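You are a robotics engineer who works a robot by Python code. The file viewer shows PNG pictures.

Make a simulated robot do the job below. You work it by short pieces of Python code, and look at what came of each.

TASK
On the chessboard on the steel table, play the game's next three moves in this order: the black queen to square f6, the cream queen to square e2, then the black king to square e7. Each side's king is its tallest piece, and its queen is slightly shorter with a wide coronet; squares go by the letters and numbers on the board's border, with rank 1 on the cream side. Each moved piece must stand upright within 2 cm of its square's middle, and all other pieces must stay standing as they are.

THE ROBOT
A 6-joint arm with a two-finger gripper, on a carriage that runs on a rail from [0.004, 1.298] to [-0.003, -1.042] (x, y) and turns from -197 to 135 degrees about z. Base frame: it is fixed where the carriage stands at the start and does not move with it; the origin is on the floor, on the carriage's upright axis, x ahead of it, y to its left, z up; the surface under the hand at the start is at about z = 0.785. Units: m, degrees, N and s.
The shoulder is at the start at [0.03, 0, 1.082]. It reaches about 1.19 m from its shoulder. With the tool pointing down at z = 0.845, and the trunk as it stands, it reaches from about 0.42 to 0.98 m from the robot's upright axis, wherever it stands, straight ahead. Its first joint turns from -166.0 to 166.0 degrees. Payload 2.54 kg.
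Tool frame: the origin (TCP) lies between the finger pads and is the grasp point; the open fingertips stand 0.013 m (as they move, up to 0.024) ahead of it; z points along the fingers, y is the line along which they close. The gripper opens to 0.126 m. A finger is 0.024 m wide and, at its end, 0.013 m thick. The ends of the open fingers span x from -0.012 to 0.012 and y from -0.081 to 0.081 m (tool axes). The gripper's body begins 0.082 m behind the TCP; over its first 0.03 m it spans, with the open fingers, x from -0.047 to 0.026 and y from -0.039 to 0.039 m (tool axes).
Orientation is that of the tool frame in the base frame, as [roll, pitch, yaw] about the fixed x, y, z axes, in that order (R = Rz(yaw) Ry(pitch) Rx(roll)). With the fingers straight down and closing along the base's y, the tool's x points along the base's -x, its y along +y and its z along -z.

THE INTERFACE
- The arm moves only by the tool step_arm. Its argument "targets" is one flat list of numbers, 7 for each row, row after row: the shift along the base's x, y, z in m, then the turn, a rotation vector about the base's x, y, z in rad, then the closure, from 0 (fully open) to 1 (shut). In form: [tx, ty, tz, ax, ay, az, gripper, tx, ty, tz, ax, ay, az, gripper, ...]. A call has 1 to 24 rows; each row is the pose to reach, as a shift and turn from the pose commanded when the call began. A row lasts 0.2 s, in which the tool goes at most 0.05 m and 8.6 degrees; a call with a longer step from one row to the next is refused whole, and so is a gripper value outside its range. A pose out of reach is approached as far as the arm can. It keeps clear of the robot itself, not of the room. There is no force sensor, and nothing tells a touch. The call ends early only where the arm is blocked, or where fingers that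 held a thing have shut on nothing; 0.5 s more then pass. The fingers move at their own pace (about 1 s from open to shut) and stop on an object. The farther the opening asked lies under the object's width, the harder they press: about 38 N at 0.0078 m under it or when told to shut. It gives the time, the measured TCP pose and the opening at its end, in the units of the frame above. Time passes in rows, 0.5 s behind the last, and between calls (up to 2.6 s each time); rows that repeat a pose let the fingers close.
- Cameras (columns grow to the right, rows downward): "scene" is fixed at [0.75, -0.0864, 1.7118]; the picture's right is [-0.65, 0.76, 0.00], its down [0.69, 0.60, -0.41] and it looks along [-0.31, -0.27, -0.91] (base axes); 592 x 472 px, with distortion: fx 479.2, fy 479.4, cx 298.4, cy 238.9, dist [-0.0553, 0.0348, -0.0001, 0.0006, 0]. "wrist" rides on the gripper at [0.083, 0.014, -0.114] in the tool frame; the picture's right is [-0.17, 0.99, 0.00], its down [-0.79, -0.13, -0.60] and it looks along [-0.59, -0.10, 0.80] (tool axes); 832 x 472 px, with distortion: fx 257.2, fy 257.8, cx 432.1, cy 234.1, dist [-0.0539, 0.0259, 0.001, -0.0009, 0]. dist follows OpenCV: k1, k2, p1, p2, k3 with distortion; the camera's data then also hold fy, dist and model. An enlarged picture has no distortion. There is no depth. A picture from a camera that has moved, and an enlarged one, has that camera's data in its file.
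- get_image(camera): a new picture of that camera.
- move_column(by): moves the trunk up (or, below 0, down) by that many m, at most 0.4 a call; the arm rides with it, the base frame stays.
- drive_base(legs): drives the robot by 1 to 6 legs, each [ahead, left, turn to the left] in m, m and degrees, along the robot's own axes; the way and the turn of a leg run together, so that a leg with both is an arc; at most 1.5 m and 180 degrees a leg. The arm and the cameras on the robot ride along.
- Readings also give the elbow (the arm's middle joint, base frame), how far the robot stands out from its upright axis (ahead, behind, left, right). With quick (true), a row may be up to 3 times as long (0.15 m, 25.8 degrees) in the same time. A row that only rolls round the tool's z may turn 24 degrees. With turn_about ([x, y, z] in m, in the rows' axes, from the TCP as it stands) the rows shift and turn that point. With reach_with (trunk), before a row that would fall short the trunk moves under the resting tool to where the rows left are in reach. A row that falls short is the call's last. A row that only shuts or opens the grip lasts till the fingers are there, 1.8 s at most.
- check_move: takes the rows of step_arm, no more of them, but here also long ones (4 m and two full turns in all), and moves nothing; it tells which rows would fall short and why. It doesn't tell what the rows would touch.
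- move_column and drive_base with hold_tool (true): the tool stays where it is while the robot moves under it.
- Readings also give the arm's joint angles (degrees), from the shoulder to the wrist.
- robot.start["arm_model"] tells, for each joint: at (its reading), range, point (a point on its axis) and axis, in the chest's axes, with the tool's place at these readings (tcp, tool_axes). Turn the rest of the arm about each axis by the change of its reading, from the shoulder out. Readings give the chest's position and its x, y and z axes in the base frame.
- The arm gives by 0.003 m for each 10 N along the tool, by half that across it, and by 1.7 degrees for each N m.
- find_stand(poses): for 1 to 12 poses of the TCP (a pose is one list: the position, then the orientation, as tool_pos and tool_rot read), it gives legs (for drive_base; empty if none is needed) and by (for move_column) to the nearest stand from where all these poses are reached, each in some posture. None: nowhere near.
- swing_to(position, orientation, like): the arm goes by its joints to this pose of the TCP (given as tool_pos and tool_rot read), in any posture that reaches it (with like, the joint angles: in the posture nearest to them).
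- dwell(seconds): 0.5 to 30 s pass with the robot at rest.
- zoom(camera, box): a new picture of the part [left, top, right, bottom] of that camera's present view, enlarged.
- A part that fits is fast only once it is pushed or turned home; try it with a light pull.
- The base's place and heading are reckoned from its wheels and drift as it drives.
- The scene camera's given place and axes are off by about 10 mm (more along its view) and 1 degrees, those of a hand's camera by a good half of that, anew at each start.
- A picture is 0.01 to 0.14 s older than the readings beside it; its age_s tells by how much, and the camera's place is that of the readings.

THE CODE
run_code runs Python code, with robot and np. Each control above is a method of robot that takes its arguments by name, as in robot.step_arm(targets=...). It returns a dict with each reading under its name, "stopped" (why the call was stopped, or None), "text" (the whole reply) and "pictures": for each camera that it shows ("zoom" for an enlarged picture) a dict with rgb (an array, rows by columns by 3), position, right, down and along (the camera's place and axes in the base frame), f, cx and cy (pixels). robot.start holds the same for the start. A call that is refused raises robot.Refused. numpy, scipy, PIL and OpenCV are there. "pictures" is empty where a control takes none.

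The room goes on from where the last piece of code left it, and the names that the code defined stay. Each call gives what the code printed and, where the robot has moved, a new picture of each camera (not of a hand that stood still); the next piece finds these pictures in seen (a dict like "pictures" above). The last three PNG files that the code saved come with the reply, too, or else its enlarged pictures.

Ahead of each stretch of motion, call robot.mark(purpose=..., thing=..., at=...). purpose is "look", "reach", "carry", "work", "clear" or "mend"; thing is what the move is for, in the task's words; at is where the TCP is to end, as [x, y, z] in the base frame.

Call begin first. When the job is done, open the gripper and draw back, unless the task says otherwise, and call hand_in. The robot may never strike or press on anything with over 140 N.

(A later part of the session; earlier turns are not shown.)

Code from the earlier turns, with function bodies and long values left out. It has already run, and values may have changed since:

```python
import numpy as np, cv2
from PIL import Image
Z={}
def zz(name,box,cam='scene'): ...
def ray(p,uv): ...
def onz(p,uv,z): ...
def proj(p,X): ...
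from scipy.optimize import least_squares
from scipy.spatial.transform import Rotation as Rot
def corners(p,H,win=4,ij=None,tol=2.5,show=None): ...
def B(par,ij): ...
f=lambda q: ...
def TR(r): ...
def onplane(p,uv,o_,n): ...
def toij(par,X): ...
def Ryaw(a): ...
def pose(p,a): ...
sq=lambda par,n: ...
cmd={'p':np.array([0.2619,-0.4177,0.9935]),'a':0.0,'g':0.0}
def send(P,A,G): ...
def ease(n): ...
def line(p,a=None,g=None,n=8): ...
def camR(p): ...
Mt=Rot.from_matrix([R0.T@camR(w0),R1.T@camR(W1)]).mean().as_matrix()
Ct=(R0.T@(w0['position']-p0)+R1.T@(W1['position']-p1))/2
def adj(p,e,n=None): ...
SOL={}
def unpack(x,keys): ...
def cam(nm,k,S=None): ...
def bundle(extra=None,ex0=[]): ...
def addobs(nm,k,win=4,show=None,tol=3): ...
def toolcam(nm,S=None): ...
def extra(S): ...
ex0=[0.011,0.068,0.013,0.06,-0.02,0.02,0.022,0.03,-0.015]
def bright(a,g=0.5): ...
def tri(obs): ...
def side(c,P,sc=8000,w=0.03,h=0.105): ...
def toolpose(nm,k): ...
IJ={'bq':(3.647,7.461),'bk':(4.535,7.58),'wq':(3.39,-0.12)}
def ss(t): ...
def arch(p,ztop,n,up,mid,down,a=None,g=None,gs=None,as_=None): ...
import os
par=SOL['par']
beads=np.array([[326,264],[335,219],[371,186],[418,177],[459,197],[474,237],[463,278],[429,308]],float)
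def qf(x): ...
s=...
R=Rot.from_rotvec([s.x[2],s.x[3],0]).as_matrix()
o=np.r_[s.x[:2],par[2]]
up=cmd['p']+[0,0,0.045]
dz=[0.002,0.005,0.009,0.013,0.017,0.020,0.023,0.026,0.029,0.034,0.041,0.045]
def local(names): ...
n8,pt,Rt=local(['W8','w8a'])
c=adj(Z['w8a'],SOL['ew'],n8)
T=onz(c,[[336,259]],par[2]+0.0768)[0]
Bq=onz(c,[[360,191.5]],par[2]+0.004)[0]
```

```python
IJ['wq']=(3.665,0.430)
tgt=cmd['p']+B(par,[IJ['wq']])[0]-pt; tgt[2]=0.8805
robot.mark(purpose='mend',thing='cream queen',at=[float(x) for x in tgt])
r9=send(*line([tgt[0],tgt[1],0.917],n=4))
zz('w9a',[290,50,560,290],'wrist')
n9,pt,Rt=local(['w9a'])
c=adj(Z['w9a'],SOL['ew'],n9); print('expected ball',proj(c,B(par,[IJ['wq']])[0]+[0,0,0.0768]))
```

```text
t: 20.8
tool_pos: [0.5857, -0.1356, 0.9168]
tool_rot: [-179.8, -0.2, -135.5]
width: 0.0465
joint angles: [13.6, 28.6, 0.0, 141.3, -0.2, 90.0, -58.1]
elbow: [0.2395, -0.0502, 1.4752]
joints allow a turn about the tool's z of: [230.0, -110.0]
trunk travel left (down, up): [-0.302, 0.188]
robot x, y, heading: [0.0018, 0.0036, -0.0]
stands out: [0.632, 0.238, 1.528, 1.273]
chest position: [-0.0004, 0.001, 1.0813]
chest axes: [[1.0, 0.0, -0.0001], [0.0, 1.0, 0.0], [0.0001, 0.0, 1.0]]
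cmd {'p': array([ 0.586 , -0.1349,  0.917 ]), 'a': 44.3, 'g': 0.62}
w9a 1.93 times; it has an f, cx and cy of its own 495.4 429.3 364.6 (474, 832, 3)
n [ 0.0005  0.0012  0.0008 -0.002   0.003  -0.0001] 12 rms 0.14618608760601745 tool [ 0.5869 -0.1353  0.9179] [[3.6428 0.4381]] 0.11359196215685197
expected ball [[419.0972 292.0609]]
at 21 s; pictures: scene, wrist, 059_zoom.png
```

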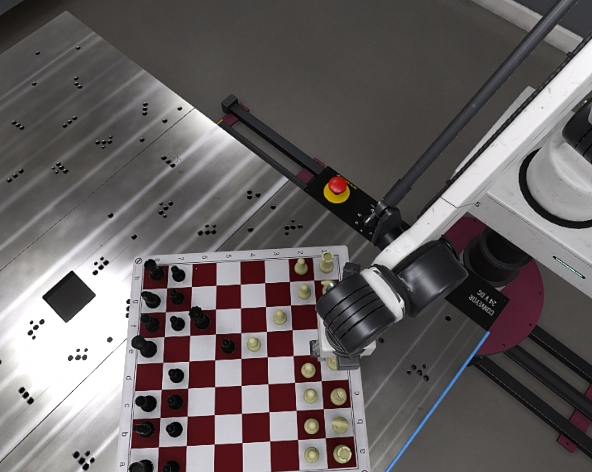

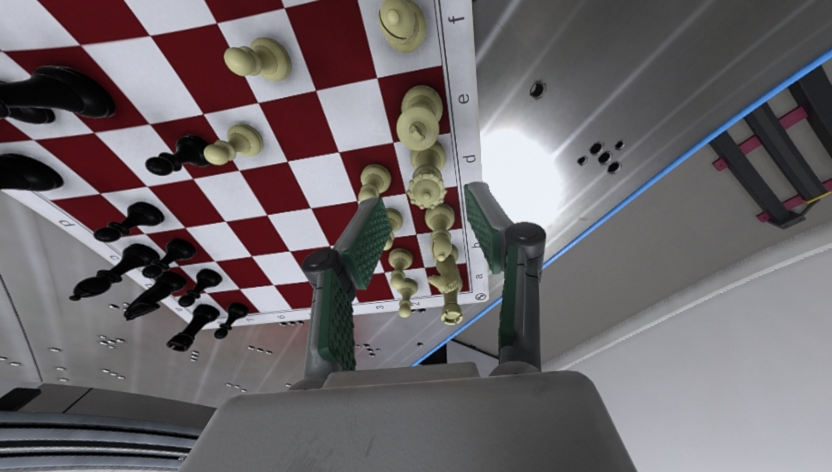

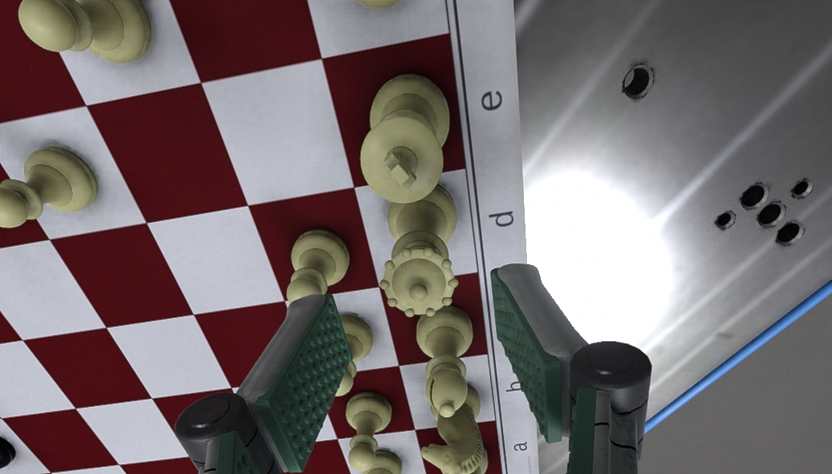

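```python
tgt[2]=0.881
robot.mark(purpose='reach',thing='cream queen',at=[float(x) for x in tgt])
r10=send(*line(tgt,n=4))
zz('w10a',[330,90,560,300],'wrist'); Z['W10']=robot.get_image(camera='wrist')['pictures']['wrist']
n10,pt10,Rt=local(['W10','w10a'])
c=adj(Z['w10a'],SOL['ew'],n10); print('expected ball',proj(c,B(par,[IJ['wq']])[0]+[0,0,0.0768]))
```

```text
t: 22.1
tool_pos: [0.5871, -0.1373, 0.8795]
tool_rot: [-179.8, -0.2, -135.5]
width: 0.0465
joint angles: [13.6, 32.8, 0.0, 146.0, -0.3, 89.9, -58.1]
elbow: [0.265, -0.0562, 1.4581]
joints allow a turn about the tool's z of: [230.0, -110.0]
trunk travel left (down, up): [-0.302, 0.188]
robot x, y, heading: [0.0018, 0.0036, -0.0]
stands out: [0.632, 0.238, 1.528, 1.273]
chest position: [-0.0005, 0.001, 1.0813]
chest axes: [[1.0, 0.0, 0.0], [0.0, 1.0, 0.0], [0.0, 0.0, 1.0]]
cmd {'p': array([ 0.586 , -0.1349,  0.881 ]), 'a': 44.3, 'g': 0.62}
w10a 2.21 times; it has an f, cx and cy of its own 568.5 385.9 326.1 (474, 832, 3)
n [ 0.0008  0.0006  0.0005 -0.0033  0.001   0.0002] 29 rms 0.209057415507057 tool [ 0.5873 -0.136   0.8811] [[3.6476 0.4529]] 0.07679854621903759
expected ball [[374.0057 315.3357]]
at 22 s; pictures: scene, wrist, 062_zoom.png
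```

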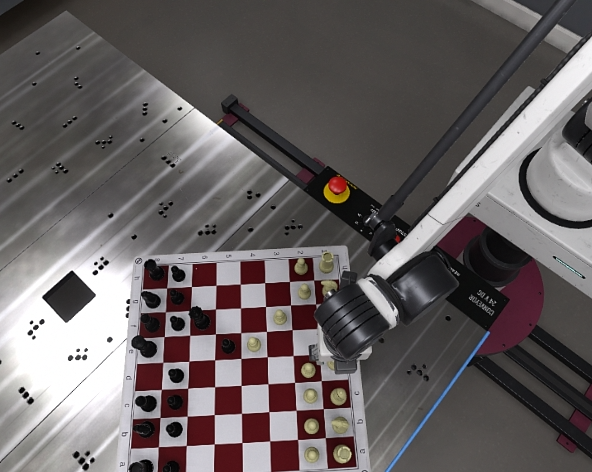

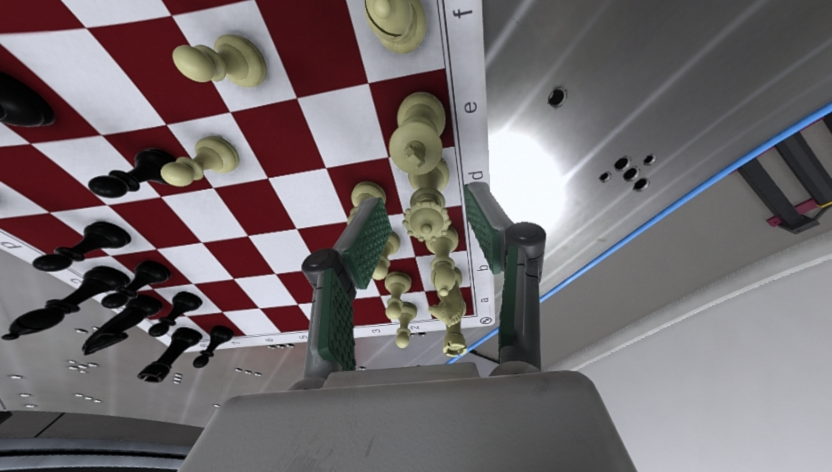

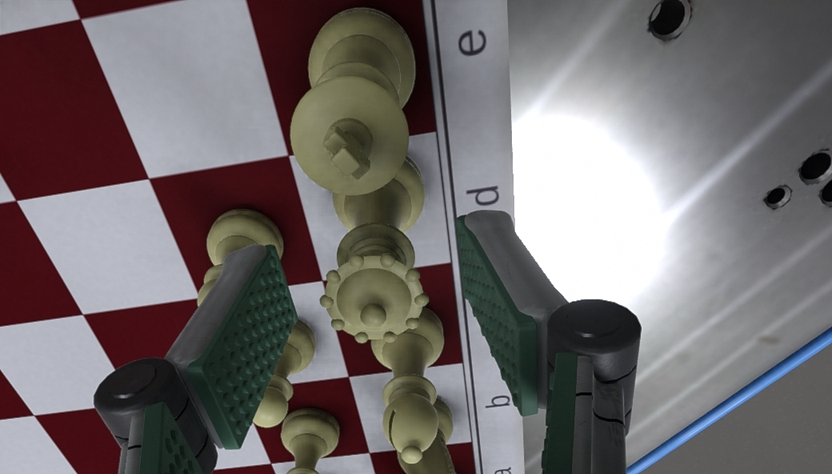

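```python
pick=cmd['p'].copy()
r11=send([pick],[cmd['a']],[0.895])
zz('w11a',[330,90,560,300],'wrist')
assert 0.0165<r11['width']<0.023
place=pick+B(par,[[4.5,1.535]])[0]-B(par,[IJ['wq']])[0]
robot.mark(purpose='carry',thing='cream queen',at=[float(x) for x in place])
P,A,G=arch(place+[0,0,0.035],pick[2]+0.10,12,(0,6),(3.3,9.5),(7.5,12))
r12=send(P,A,G)
zz('w12a',[330,90,560,300],'wrist'); Z['W12']=robot.get_image(camera='wrist')['pictures']['wrist']
n12,pt12,Rt=local(['W12','w12a'])
```

```text
t: 23.3
tool_pos: [0.5871, -0.1373, 0.8794]
tool_rot: [-179.8, -0.2, -135.5]
width: 0.0178
joint angles: [13.6, 32.8, 0.0, 146.0, -0.3, 89.9, -58.1]
elbow: [0.265, -0.0562, 1.4581]
joints allow a turn about the tool's z of: [230.0, -110.0]
trunk travel left (down, up): [-0.302, 0.188]
robot x, y, heading: [0.0018, 0.0036, -0.0]
stands out: [0.632, 0.238, 1.528, 1.273]
chest position: [-0.0005, 0.001, 1.0813]
chest axes: [[1.0, 0.0, 0.0], [0.0, 1.0, 0.0], [0.0, 0.0, 1.0]]
cmd {'p': array([ 0.586 , -0.1349,  0.881 ]), 'a': 44.3, 'g': 0.895}
w11a 2.21 times; it has an f, cx and cy of its own 568.5 385.9 326.1 (474, 832, 3)
t: 26.2
tool_pos: [0.5936, -0.2036, 0.9174]
tool_rot: [-179.8, -0.2, -135.5]
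width: 0.0178
joint angles: [19.8, 30.9, 0.0, 139.2, -0.3, 89.9, -64.3]
elbow: [0.248, -0.0771, 1.4677]
joints allow a turn about the tool's z of: [230.0, -100.0]
trunk travel left (down, up): [-0.302, 0.188]
robot x, y, heading: [0.0018, 0.0036, -0.0]
stands out: [0.642, 0.238, 1.528, 1.273]
chest position: [-0.0006, 0.001, 1.0813]
chest axes: [[1.0, 0.0, 0.0001], [0.0, 1.0, 0.0], [-0.0001, 0.0, 1.0]]
cmd {'p': array([ 0.5947, -0.2035,  0.916 ]), 'a': 44.3, 'g': 0.895}
w12a 2.21 times; it has an f, cx and cy of its own 568.5 385.9 326.1 (474, 832, 3)
n [ 0.0007  0.001   0.0015 -0.0028  0.0022  0.0007] 39 rms 0.22578254327106714 tool [ 0.5942 -0.2043  0.9181] [[4.5054 1.5282]] 0.11375080856981612
at 26 s; pictures: scene, wrist, 066_zoom.png, 068_zoom.png
```

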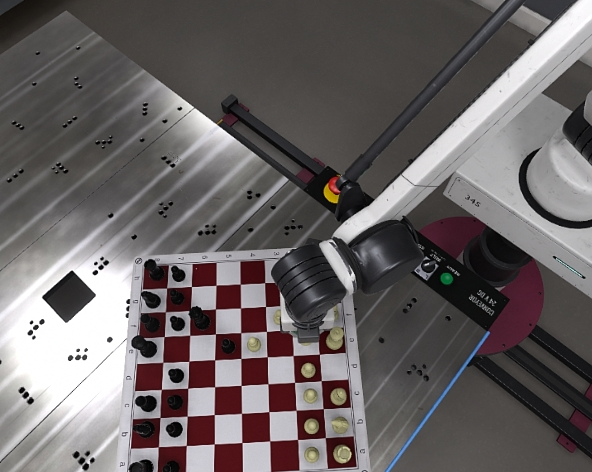

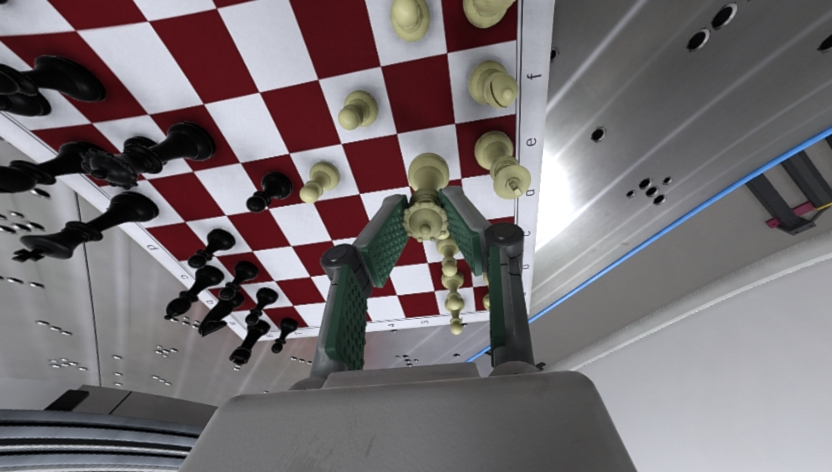

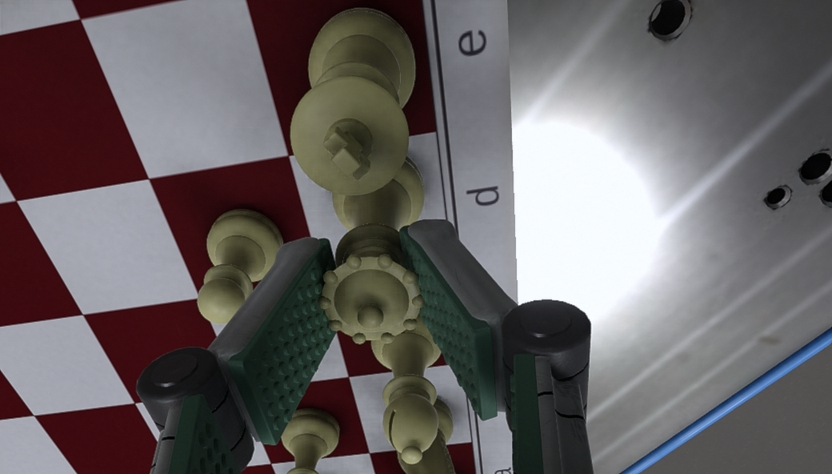

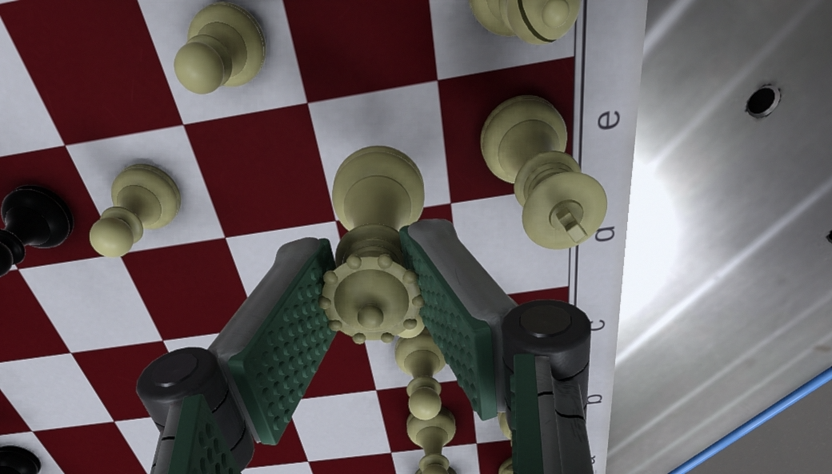

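```python
place=cmd['p']+[0,0,-0.0365]
r13=send(*line(place,n=5))
zz('w13a',[330,90,560,300],'wrist'); Z['W13']=robot.get_image(camera='wrist')['pictures']['wrist']
n13,pt13,Rt=local(['W13','w13a'])
assert r13['stopped'] is None and pt13[2]-pt10[2]<0.002 and toij(par,pt13)[0,1]>1.48
robot.mark(purpose='clear',thing='cream queen',at=[float(x) for x in place+[0,0,0.06]])
r14=send([place],[cmd['a']],[0.68])
zz('w14a',[330,90,560,300],'wrist')
```

```text
t: 27.7
tool_pos: [0.595, -0.2045, 0.8807]
tool_rot: [-179.8, -0.2, -135.5]
width: 0.0178
joint angles: [19.8, 34.9, 0.0, 143.7, -0.3, 89.9, -64.3]
elbow: [0.2692, -0.0876, 1.4474]
joints allow a turn about the tool's z of: [230.0, -100.0]
trunk travel left (down, up): [-0.302, 0.188]
robot x, y, heading: [0.0018, 0.0036, -0.0]
stands out: [0.644, 0.238, 1.528, 1.273]
chest position: [-0.0005, 0.001, 1.0813]
chest axes: [[1.0, 0.0, 0.0], [0.0, 1.0, 0.0], [0.0, 0.0, 1.0]]
cmd {'p': array([ 0.5947, -0.2035,  0.8795]), 'a': 44.3, 'g': 0.895}
w13a 2.21 times; it has an f, cx and cy of its own 568.5 385.9 326.1 (474, 832, 3)
n [-0.      0.0003  0.0005 -0.0024 -0.0006  0.0006] 32 rms 0.2086922218073402 tool [ 0.5956 -0.2045  0.8813] [[4.4874 1.5498]] 0.07697276841203526
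t: 28.5
tool_pos: [0.5949, -0.2045, 0.8804]
tool_rot: [-179.8, -0.2, -135.5]
width: 0.0387
joint angles: [19.8, 35.0, 0.0, 143.7, -0.3, 89.9, -64.3]
elbow: [0.2692, -0.0876, 1.4474]
joints allow a turn about the tool's z of: [230.0, -100.0]
trunk travel left (down, up): [-0.302, 0.188]
robot x, y, heading: [0.0018, 0.0036, -0.0]
stands out: [0.643, 0.238, 1.528, 1.273]
chest position: [-0.0005, 0.001, 1.0813]
chest axes: [[1.0, 0.0, 0.0], [0.0, 1.0, 0.0], [0.0, 0.0, 1.0]]
cmd {'p': array([ 0.5947, -0.2035,  0.8795]), 'a': 44.3, 'g': 0.68}
w14a 2.21 times; it has an f, cx and cy of its own 568.5 385.9 326.1 (474, 832, 3)
at 29 s; pictures: scene, wrist, 072_zoom.png, 075_zoom.png
```

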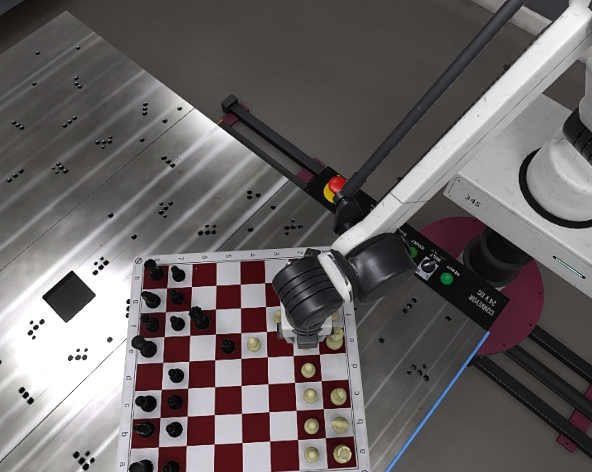

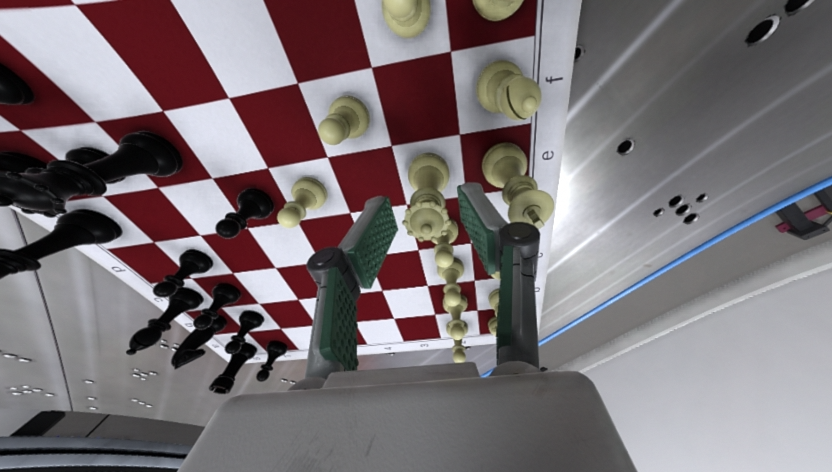

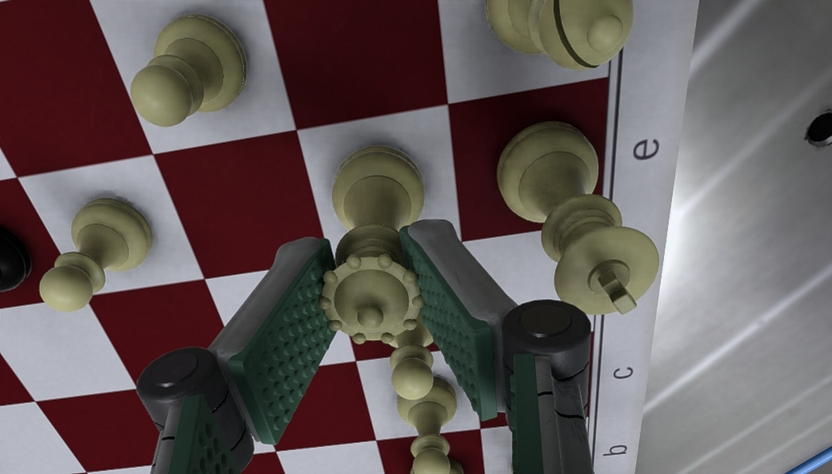

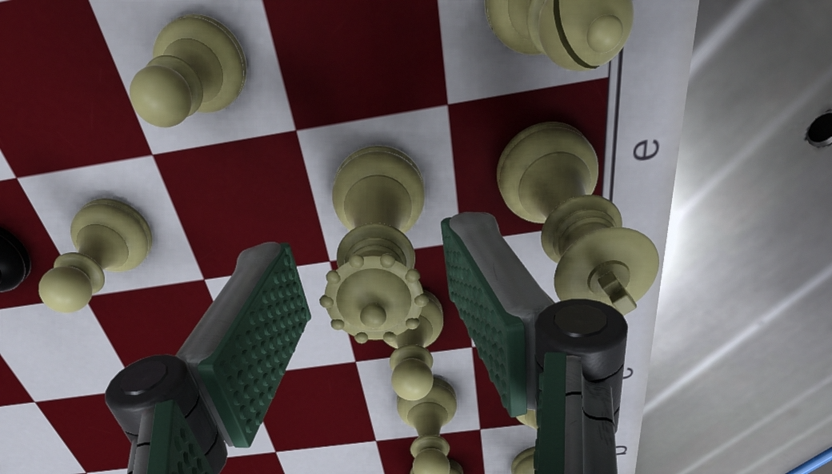

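```python
IJ['bk']=(4.545,7.585)
tgt=B(par,[IJ['bk']])[0]; tgt[2]=0.8795
robot.mark(purpose='reach',thing='black king',at=[float(x) for x in tgt])
P,A,G=arch([tgt[0],tgt[1],0.923],0.945,15,(0,5),(3,14),(11.5,15),g=0.62,gs=(5,9))
r15=send(P,A,G)
zz('w15a',[330,90,560,300],'wrist'); Z['W15']=robot.get_image(camera='wrist')['pictures']['wrist']
n15,pt15,Rt=local(['W15','w15a'])
c=adj(Z['w15a'],SOL['ew'],n15); print('expected head, base',proj(c,B(par,[IJ['bk']])[0]+[[0,0,0.0685],[0,0,0.004]]))
```

```text
t: 32.1
tool_pos: [0.8038, -0.423, 0.9229]
tool_rot: [180.0, -0.3, -135.5]
width: 0.0449
joint angles: [28.6, 61.5, 0.0, 109.3, -0.2, 90.1, -73.1]
elbow: [0.3755, -0.1877, 1.2959]
joints allow a turn about the tool's z of: [240.0, -100.0]
trunk travel left (down, up): [-0.302, 0.188]
robot x, y, heading: [0.0018, 0.0036, -0.0]
stands out: [0.857, 0.238, 1.528, 1.273]
chest position: [-0.0005, 0.001, 1.0813]
chest axes: [[1.0, 0.0, 0.0], [0.0, 1.0, 0.0], [0.0, 0.0, 1.0]]
cmd {'p': array([ 0.8042, -0.4218,  0.923 ]), 'a': 44.3, 'g': 0.62}
w15a 2.21 times; it has an f, cx and cy of its own 568.5 385.9 326.1 (474, 832, 3)
n [ 0.0003  0.0016  0.0003 -0.0012  0.0021 -0.0006] 37 rms 0.22992096968718023 tool [ 0.8046 -0.4228  0.9235] [[4.552  7.6036]] 0.11916857950677306
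expected head, base [[376.9644 226.0349]
 [379.229  155.0768]]
at 32 s; pictures: scene, wrist, 078_zoom.png
```

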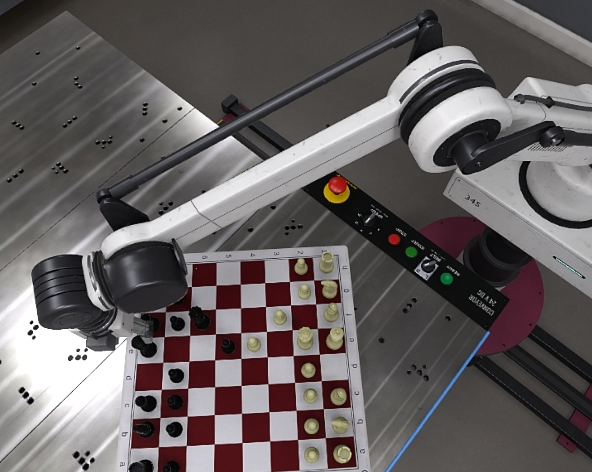

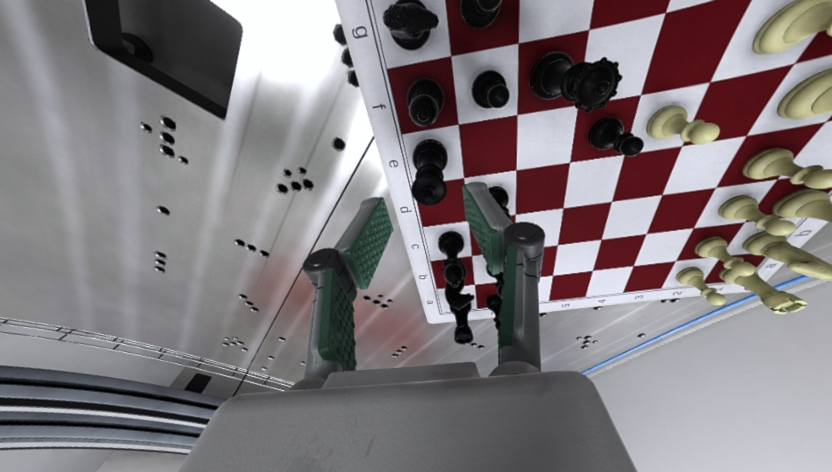

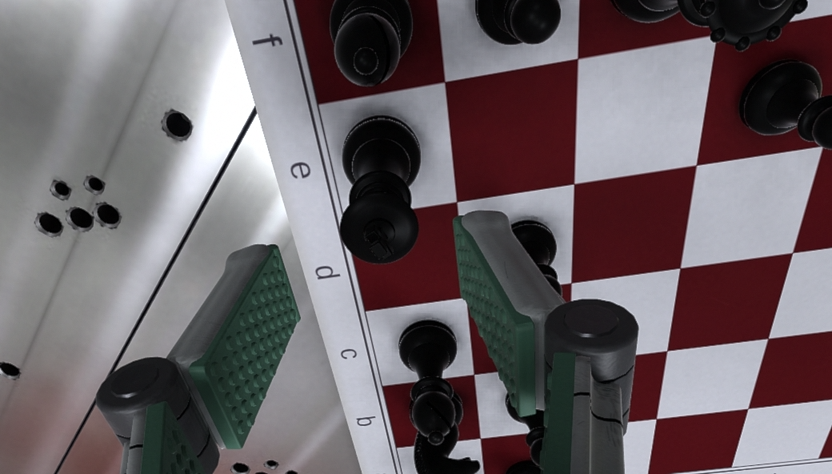

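```python
K=onz(c,[[379,228]],par[2]+0.0685)[0]; IJ['bk']=tuple(toij(par,K)[0]); print(IJ['bk'])
tgt=cmd['p']+K-pt15; tgt[2]=0.8803
robot.mark(purpose='reach',thing='black king',at=[float(x) for x in tgt])
r16=send(*line(tgt,n=4))
zz('w16a',[330,90,560,300],'wrist'); Z['W16']=robot.get_image(camera='wrist')['pictures']['wrist']
n16,pt16,Rt=local(['W16','w16a'])
c=adj(Z['w16a'],SOL['ew'],n16); print('expected head, base',proj(c,B(par,[IJ['bk']])[0]+[[0,0,0.0685],[0,0,0.004]]))
```

```text
(np.float64(4.529369499373756), np.float64(7.5746310572674345))
t: 33.6
tool_pos: [0.803, -0.4208, 0.8809]
tool_rot: [180.0, -0.3, -135.5]
width: 0.0449
joint angles: [28.5, 63.8, 0.0, 113.3, -0.2, 90.0, -73.0]
elbow: [0.3798, -0.1898, 1.2808]
joints allow a turn about the tool's z of: [240.0, -100.0]
trunk travel left (down, up): [-0.302, 0.188]
robot x, y, heading: [0.0018, 0.0036, -0.0]
stands out: [0.855, 0.238, 1.528, 1.273]
chest position: [-0.0005, 0.001, 1.0813]
chest axes: [[1.0, 0.0, 0.0], [0.0, 1.0, 0.0], [0.0, 0.0, 1.0]]
cmd {'p': array([ 0.804 , -0.42  ,  0.8803]), 'a': 44.3, 'g': 0.62}
w16a 2.21 times; it has an f, cx and cy of its own 568.5 385.9 326.1 (474, 832, 3)
n [ 0.0006  0.0005  0.0005  0.0002  0.0016 -0.0007] 28 rms 0.22188735230091913 tool [ 0.8034 -0.4201  0.8818] [[4.5322 7.5496]] 0.0774537188523492
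expected head, base [[366.     299.6481]
 [371.6083 196.8923]]
at 34 s; pictures: scene, wrist, 082_zoom.png
```

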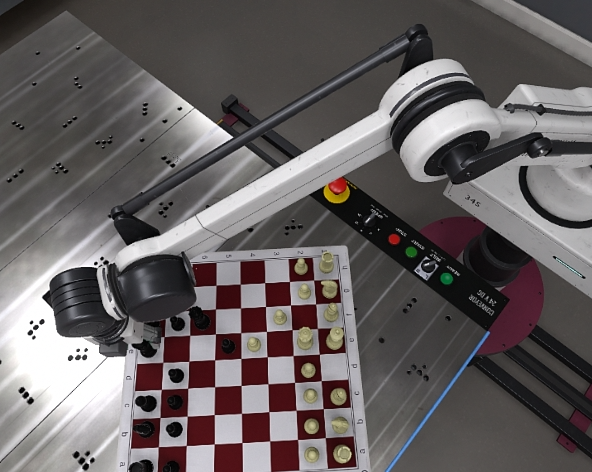

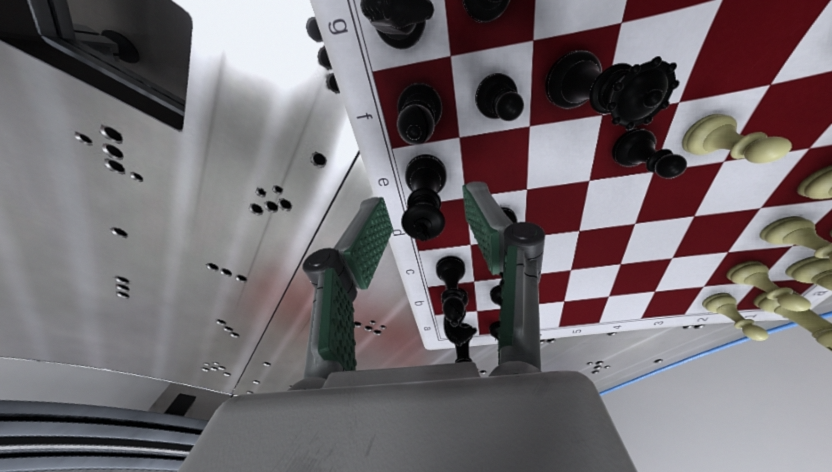

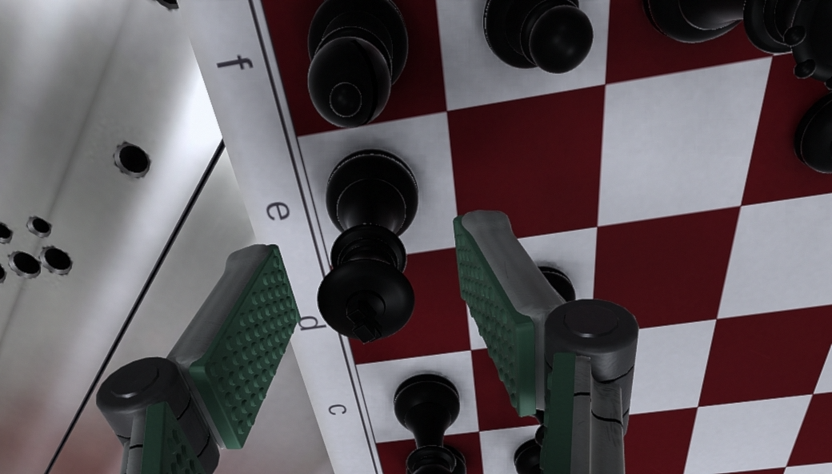

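```python
pick=cmd['p'].copy()
r17=send([pick],[cmd['a']],[0.903])
zz('w17a',[330,90,560,300],'wrist')
assert 0.0145<r17['width']<0.023
place=pick+B(par,[[4.5,6.5]])[0]-B(par,[IJ['bk']])[0]+[0,0,-0.0003]
robot.mark(purpose='carry',thing='black king',at=[float(x) for x in place])
P,A,G=arch(place,pick[2]+0.025,10,(0,4),(1.5,7.5),(5,10))
r18=send(P,A,G)
zz('w18a',[330,90,560,300],'wrist'); Z['W18']=robot.get_image(camera='wrist')['pictures']['wrist']
n18,pt18,Rt=local(['W18','w18a'])
```

```text
t: 34.7
tool_pos: [0.803, -0.4208, 0.8808]
tool_rot: [180.0, -0.3, -135.5]
width: 0.0166
joint angles: [28.5, 63.8, 0.0, 113.3, -0.2, 90.0, -73.0]
elbow: [0.3798, -0.1898, 1.2808]
joints allow a turn about the tool's z of: [240.0, -100.0]
trunk travel left (down, up): [-0.302, 0.188]
robot x, y, heading: [0.0018, 0.0036, -0.0]
stands out: [0.855, 0.238, 1.528, 1.273]
chest position: [-0.0005, 0.001, 1.0813]
chest axes: [[1.0, 0.0, 0.0], [0.0, 1.0, 0.0], [0.0, 0.0, 1.0]]
cmd {'p': array([ 0.804 , -0.42  ,  0.8803]), 'a': 44.3, 'g': 0.903}
w17a 2.21 times; it has an f, cx and cy of its own 568.5 385.9 326.1 (474, 832, 3)
t: 37.2
tool_pos: [0.7675, -0.3793, 0.8814]
tool_rot: [180.0, -0.4, -135.5]
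width: 0.0166
joint angles: [27.2, 56.8, 0.0, 120.4, -0.2, 90.1, -71.7]
elbow: [0.3612, -0.1711, 1.3251]
joints allow a turn about the tool's z of: [240.0, -100.0]
trunk travel left (down, up): [-0.302, 0.188]
robot x, y, heading: [0.0018, 0.0036, -0.0]
stands out: [0.82, 0.238, 1.528, 1.273]
chest position: [-0.0005, 0.001, 1.0813]
chest axes: [[1.0, 0.0, 0.0], [0.0, 1.0, 0.0], [0.0, 0.0, 1.0]]
cmd {'p': array([ 0.7675, -0.3807,  0.88  ]), 'a': 44.3, 'g': 0.903}
w18a 2.21 times; it has an f, cx and cy of its own 568.5 385.9 326.1 (474, 832, 3)
n [ 0.      0.0011  0.0021 -0.0017  0.0017 -0.0016] 31 rms 0.24433620167143133 tool [ 0.7679 -0.3802  0.8827] [[4.4805 6.4802]] 0.0783807568674938
at 37 s; pictures: scene, wrist, 086_zoom.png, 088_zoom.png
```

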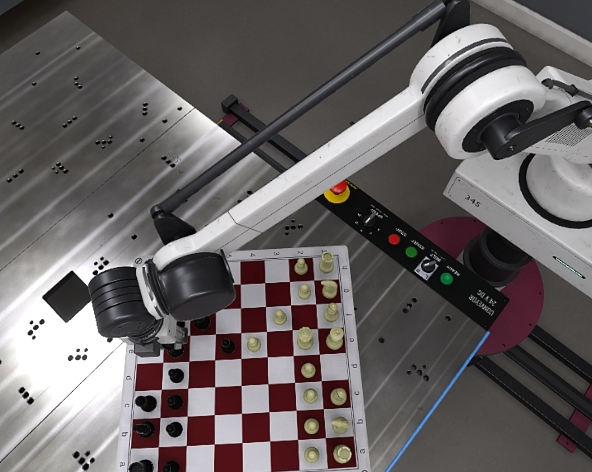

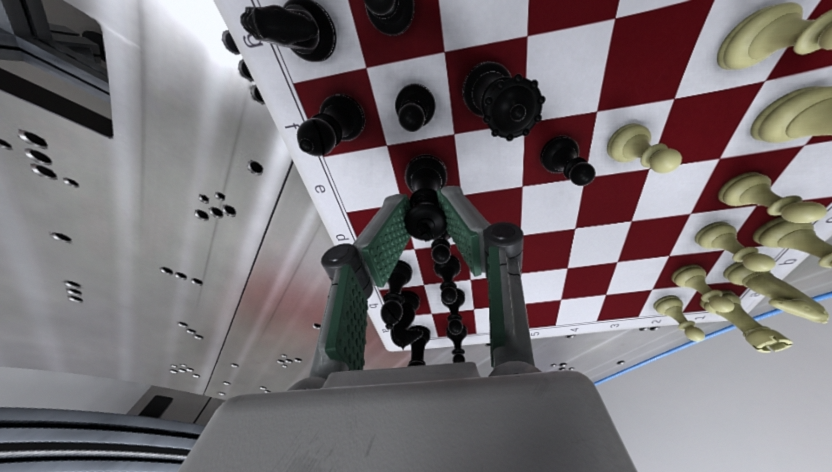

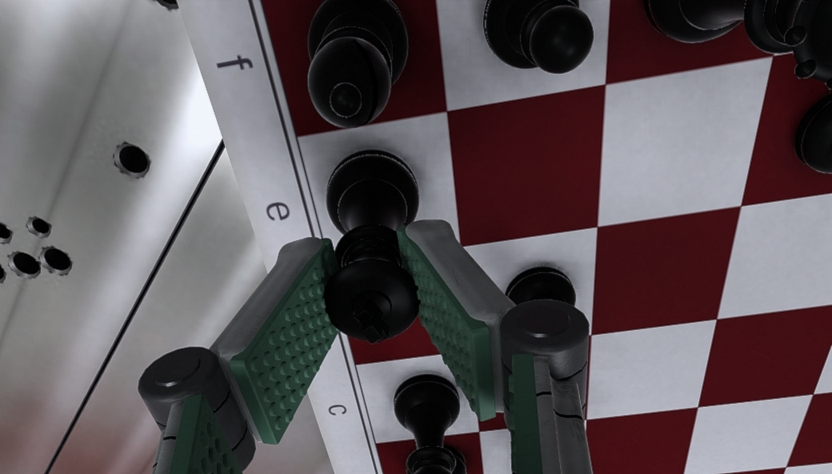

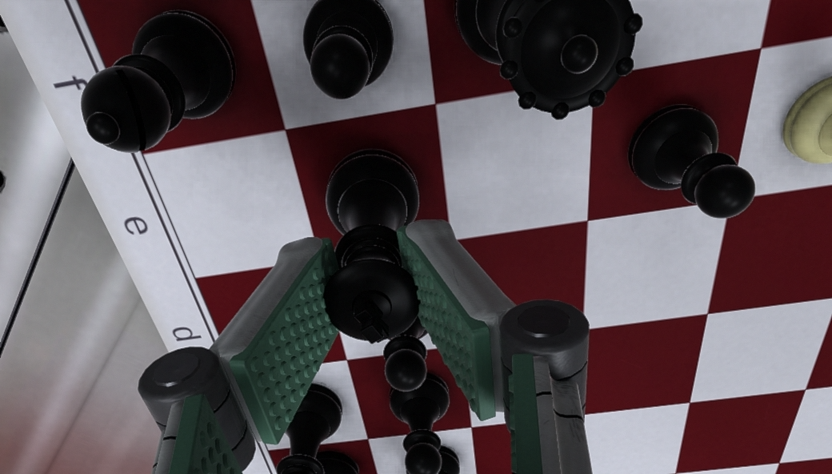

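```python
end=np.array([0.63,-0.44,1.02])
robot.mark(purpose='clear',thing='black king',at=[float(x) for x in end])
here=cmd['p'].copy(); cmd['g']=0.62
P,A,G=arch(end,end[2],13,(0,9),(4,13),(9,13),g=0.0,gs=(5,11))
r19=send([here]+P,[cmd['a']]+A,[0.62]+G)
zz('fullE',[100,230,390,472]); zz('bE',[125,290,225,370]); zz('wE',[280,310,380,390])
d=cv2.absdiff(Z['full']['rgb'],Z['fullE']['rgb'])
Image.fromarray(np.hstack([Z['fullE']['rgb'],np.clip(d.astype(int)*2,0,255).astype(np.uint8)])).save('a.png')
Image.fromarray(np.hstack([bright(Z['bE']['rgb'],0.7),Z['wE']['rgb']])).save('b.png')
for nm,s_,h in(('bE','f6',0.0768),('bE','e7',0.083),('wE','e2',0.0768)):
    print(s_,proj(cam(nm,'s'),sq(par,s_)+[[0,0,0.004],[0,0,h]]))
```

```text
t: 41.0
tool_pos: [0.6307, -0.4404, 1.0201]
tool_rot: [-179.8, 0.0, -135.7]
width: 0.125
joint angles: [36.3, 37.5, 0.0, 116.1, 0.1, 89.8, -80.6]
elbow: [0.2503, -0.1594, 1.436]
joints allow a turn about the tool's z of: [250.0, -90.0]
trunk travel left (down, up): [-0.302, 0.188]
robot x, y, heading: [0.0018, 0.0036, -0.0]
stands out: [0.695, 0.238, 1.528, 1.273]
chest position: [-0.0005, 0.001, 1.0813]
chest axes: [[1.0, 0.0, 0.0], [0.0, 1.0, 0.0], [0.0, 0.0, 1.0]]
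cmd {'p': array([ 0.63, -0.44,  1.02]), 'a': 44.3, 'g': 0.0}
fullE 1.93 times; it has an f, cx and cy of its own 926.9 401.7 17.3 (476, 592, 3)
bE 5.82 times; it has an f, cx and cy of its own 2787.7 1019.7 -296.3 (476, 592, 3)
wE 5.88 times; it has an f, cx and cy of its own 2819.9 108.8 -418.5 (476, 592, 3)
f6 [[459.956  187.8776]
 [416.2093 129.045 ]]
e7 [[303.4374 345.5672]
 [241.0661 293.1504]]
e2 [[151.9572 187.5673]
 [154.2433 135.9342]]
at 41 s; pictures: scene, wrist, a.png, b.png
```

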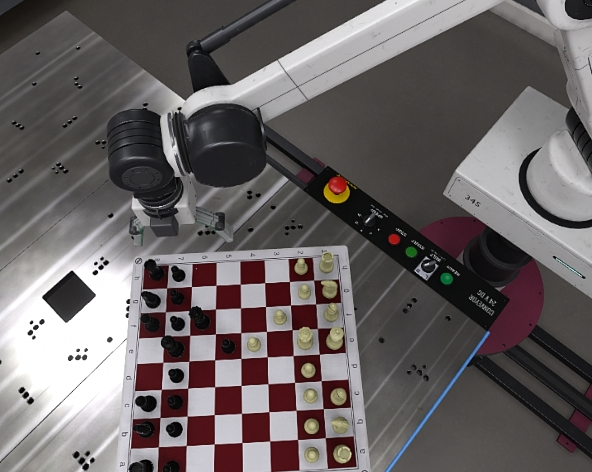

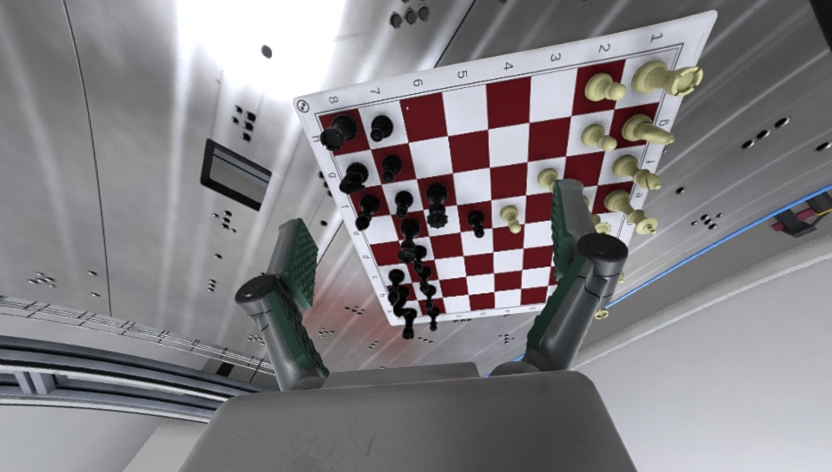

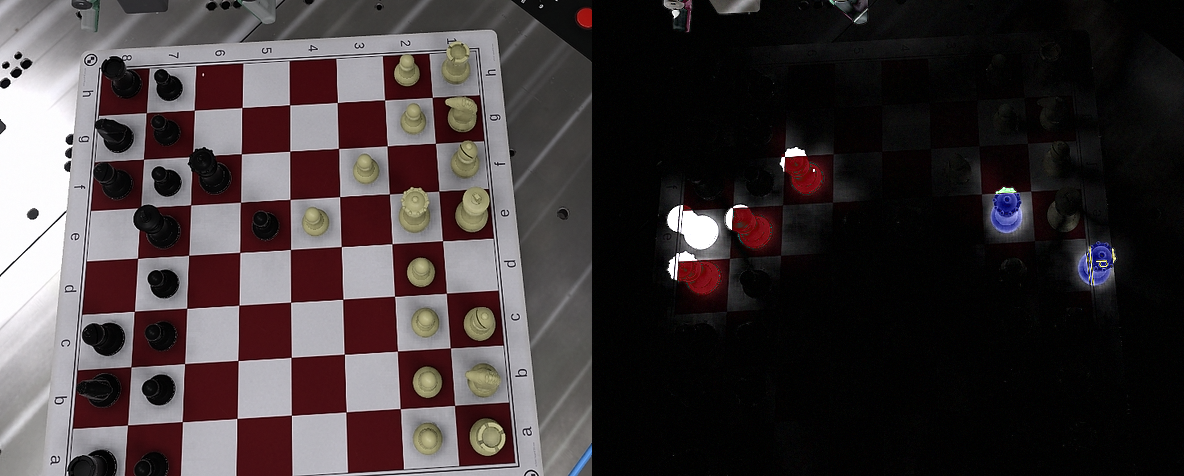

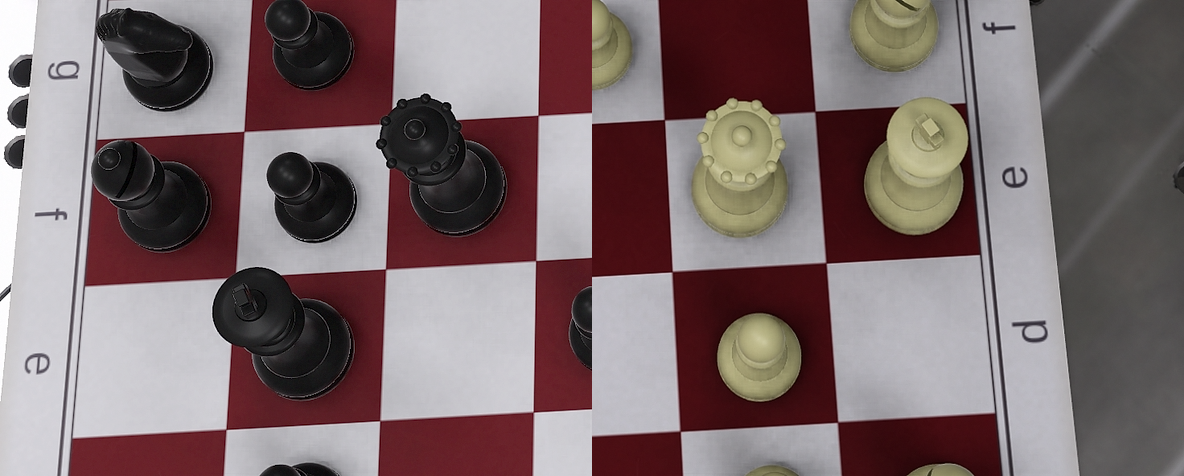

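Request:
hand_in()

```text
Handed in.
```

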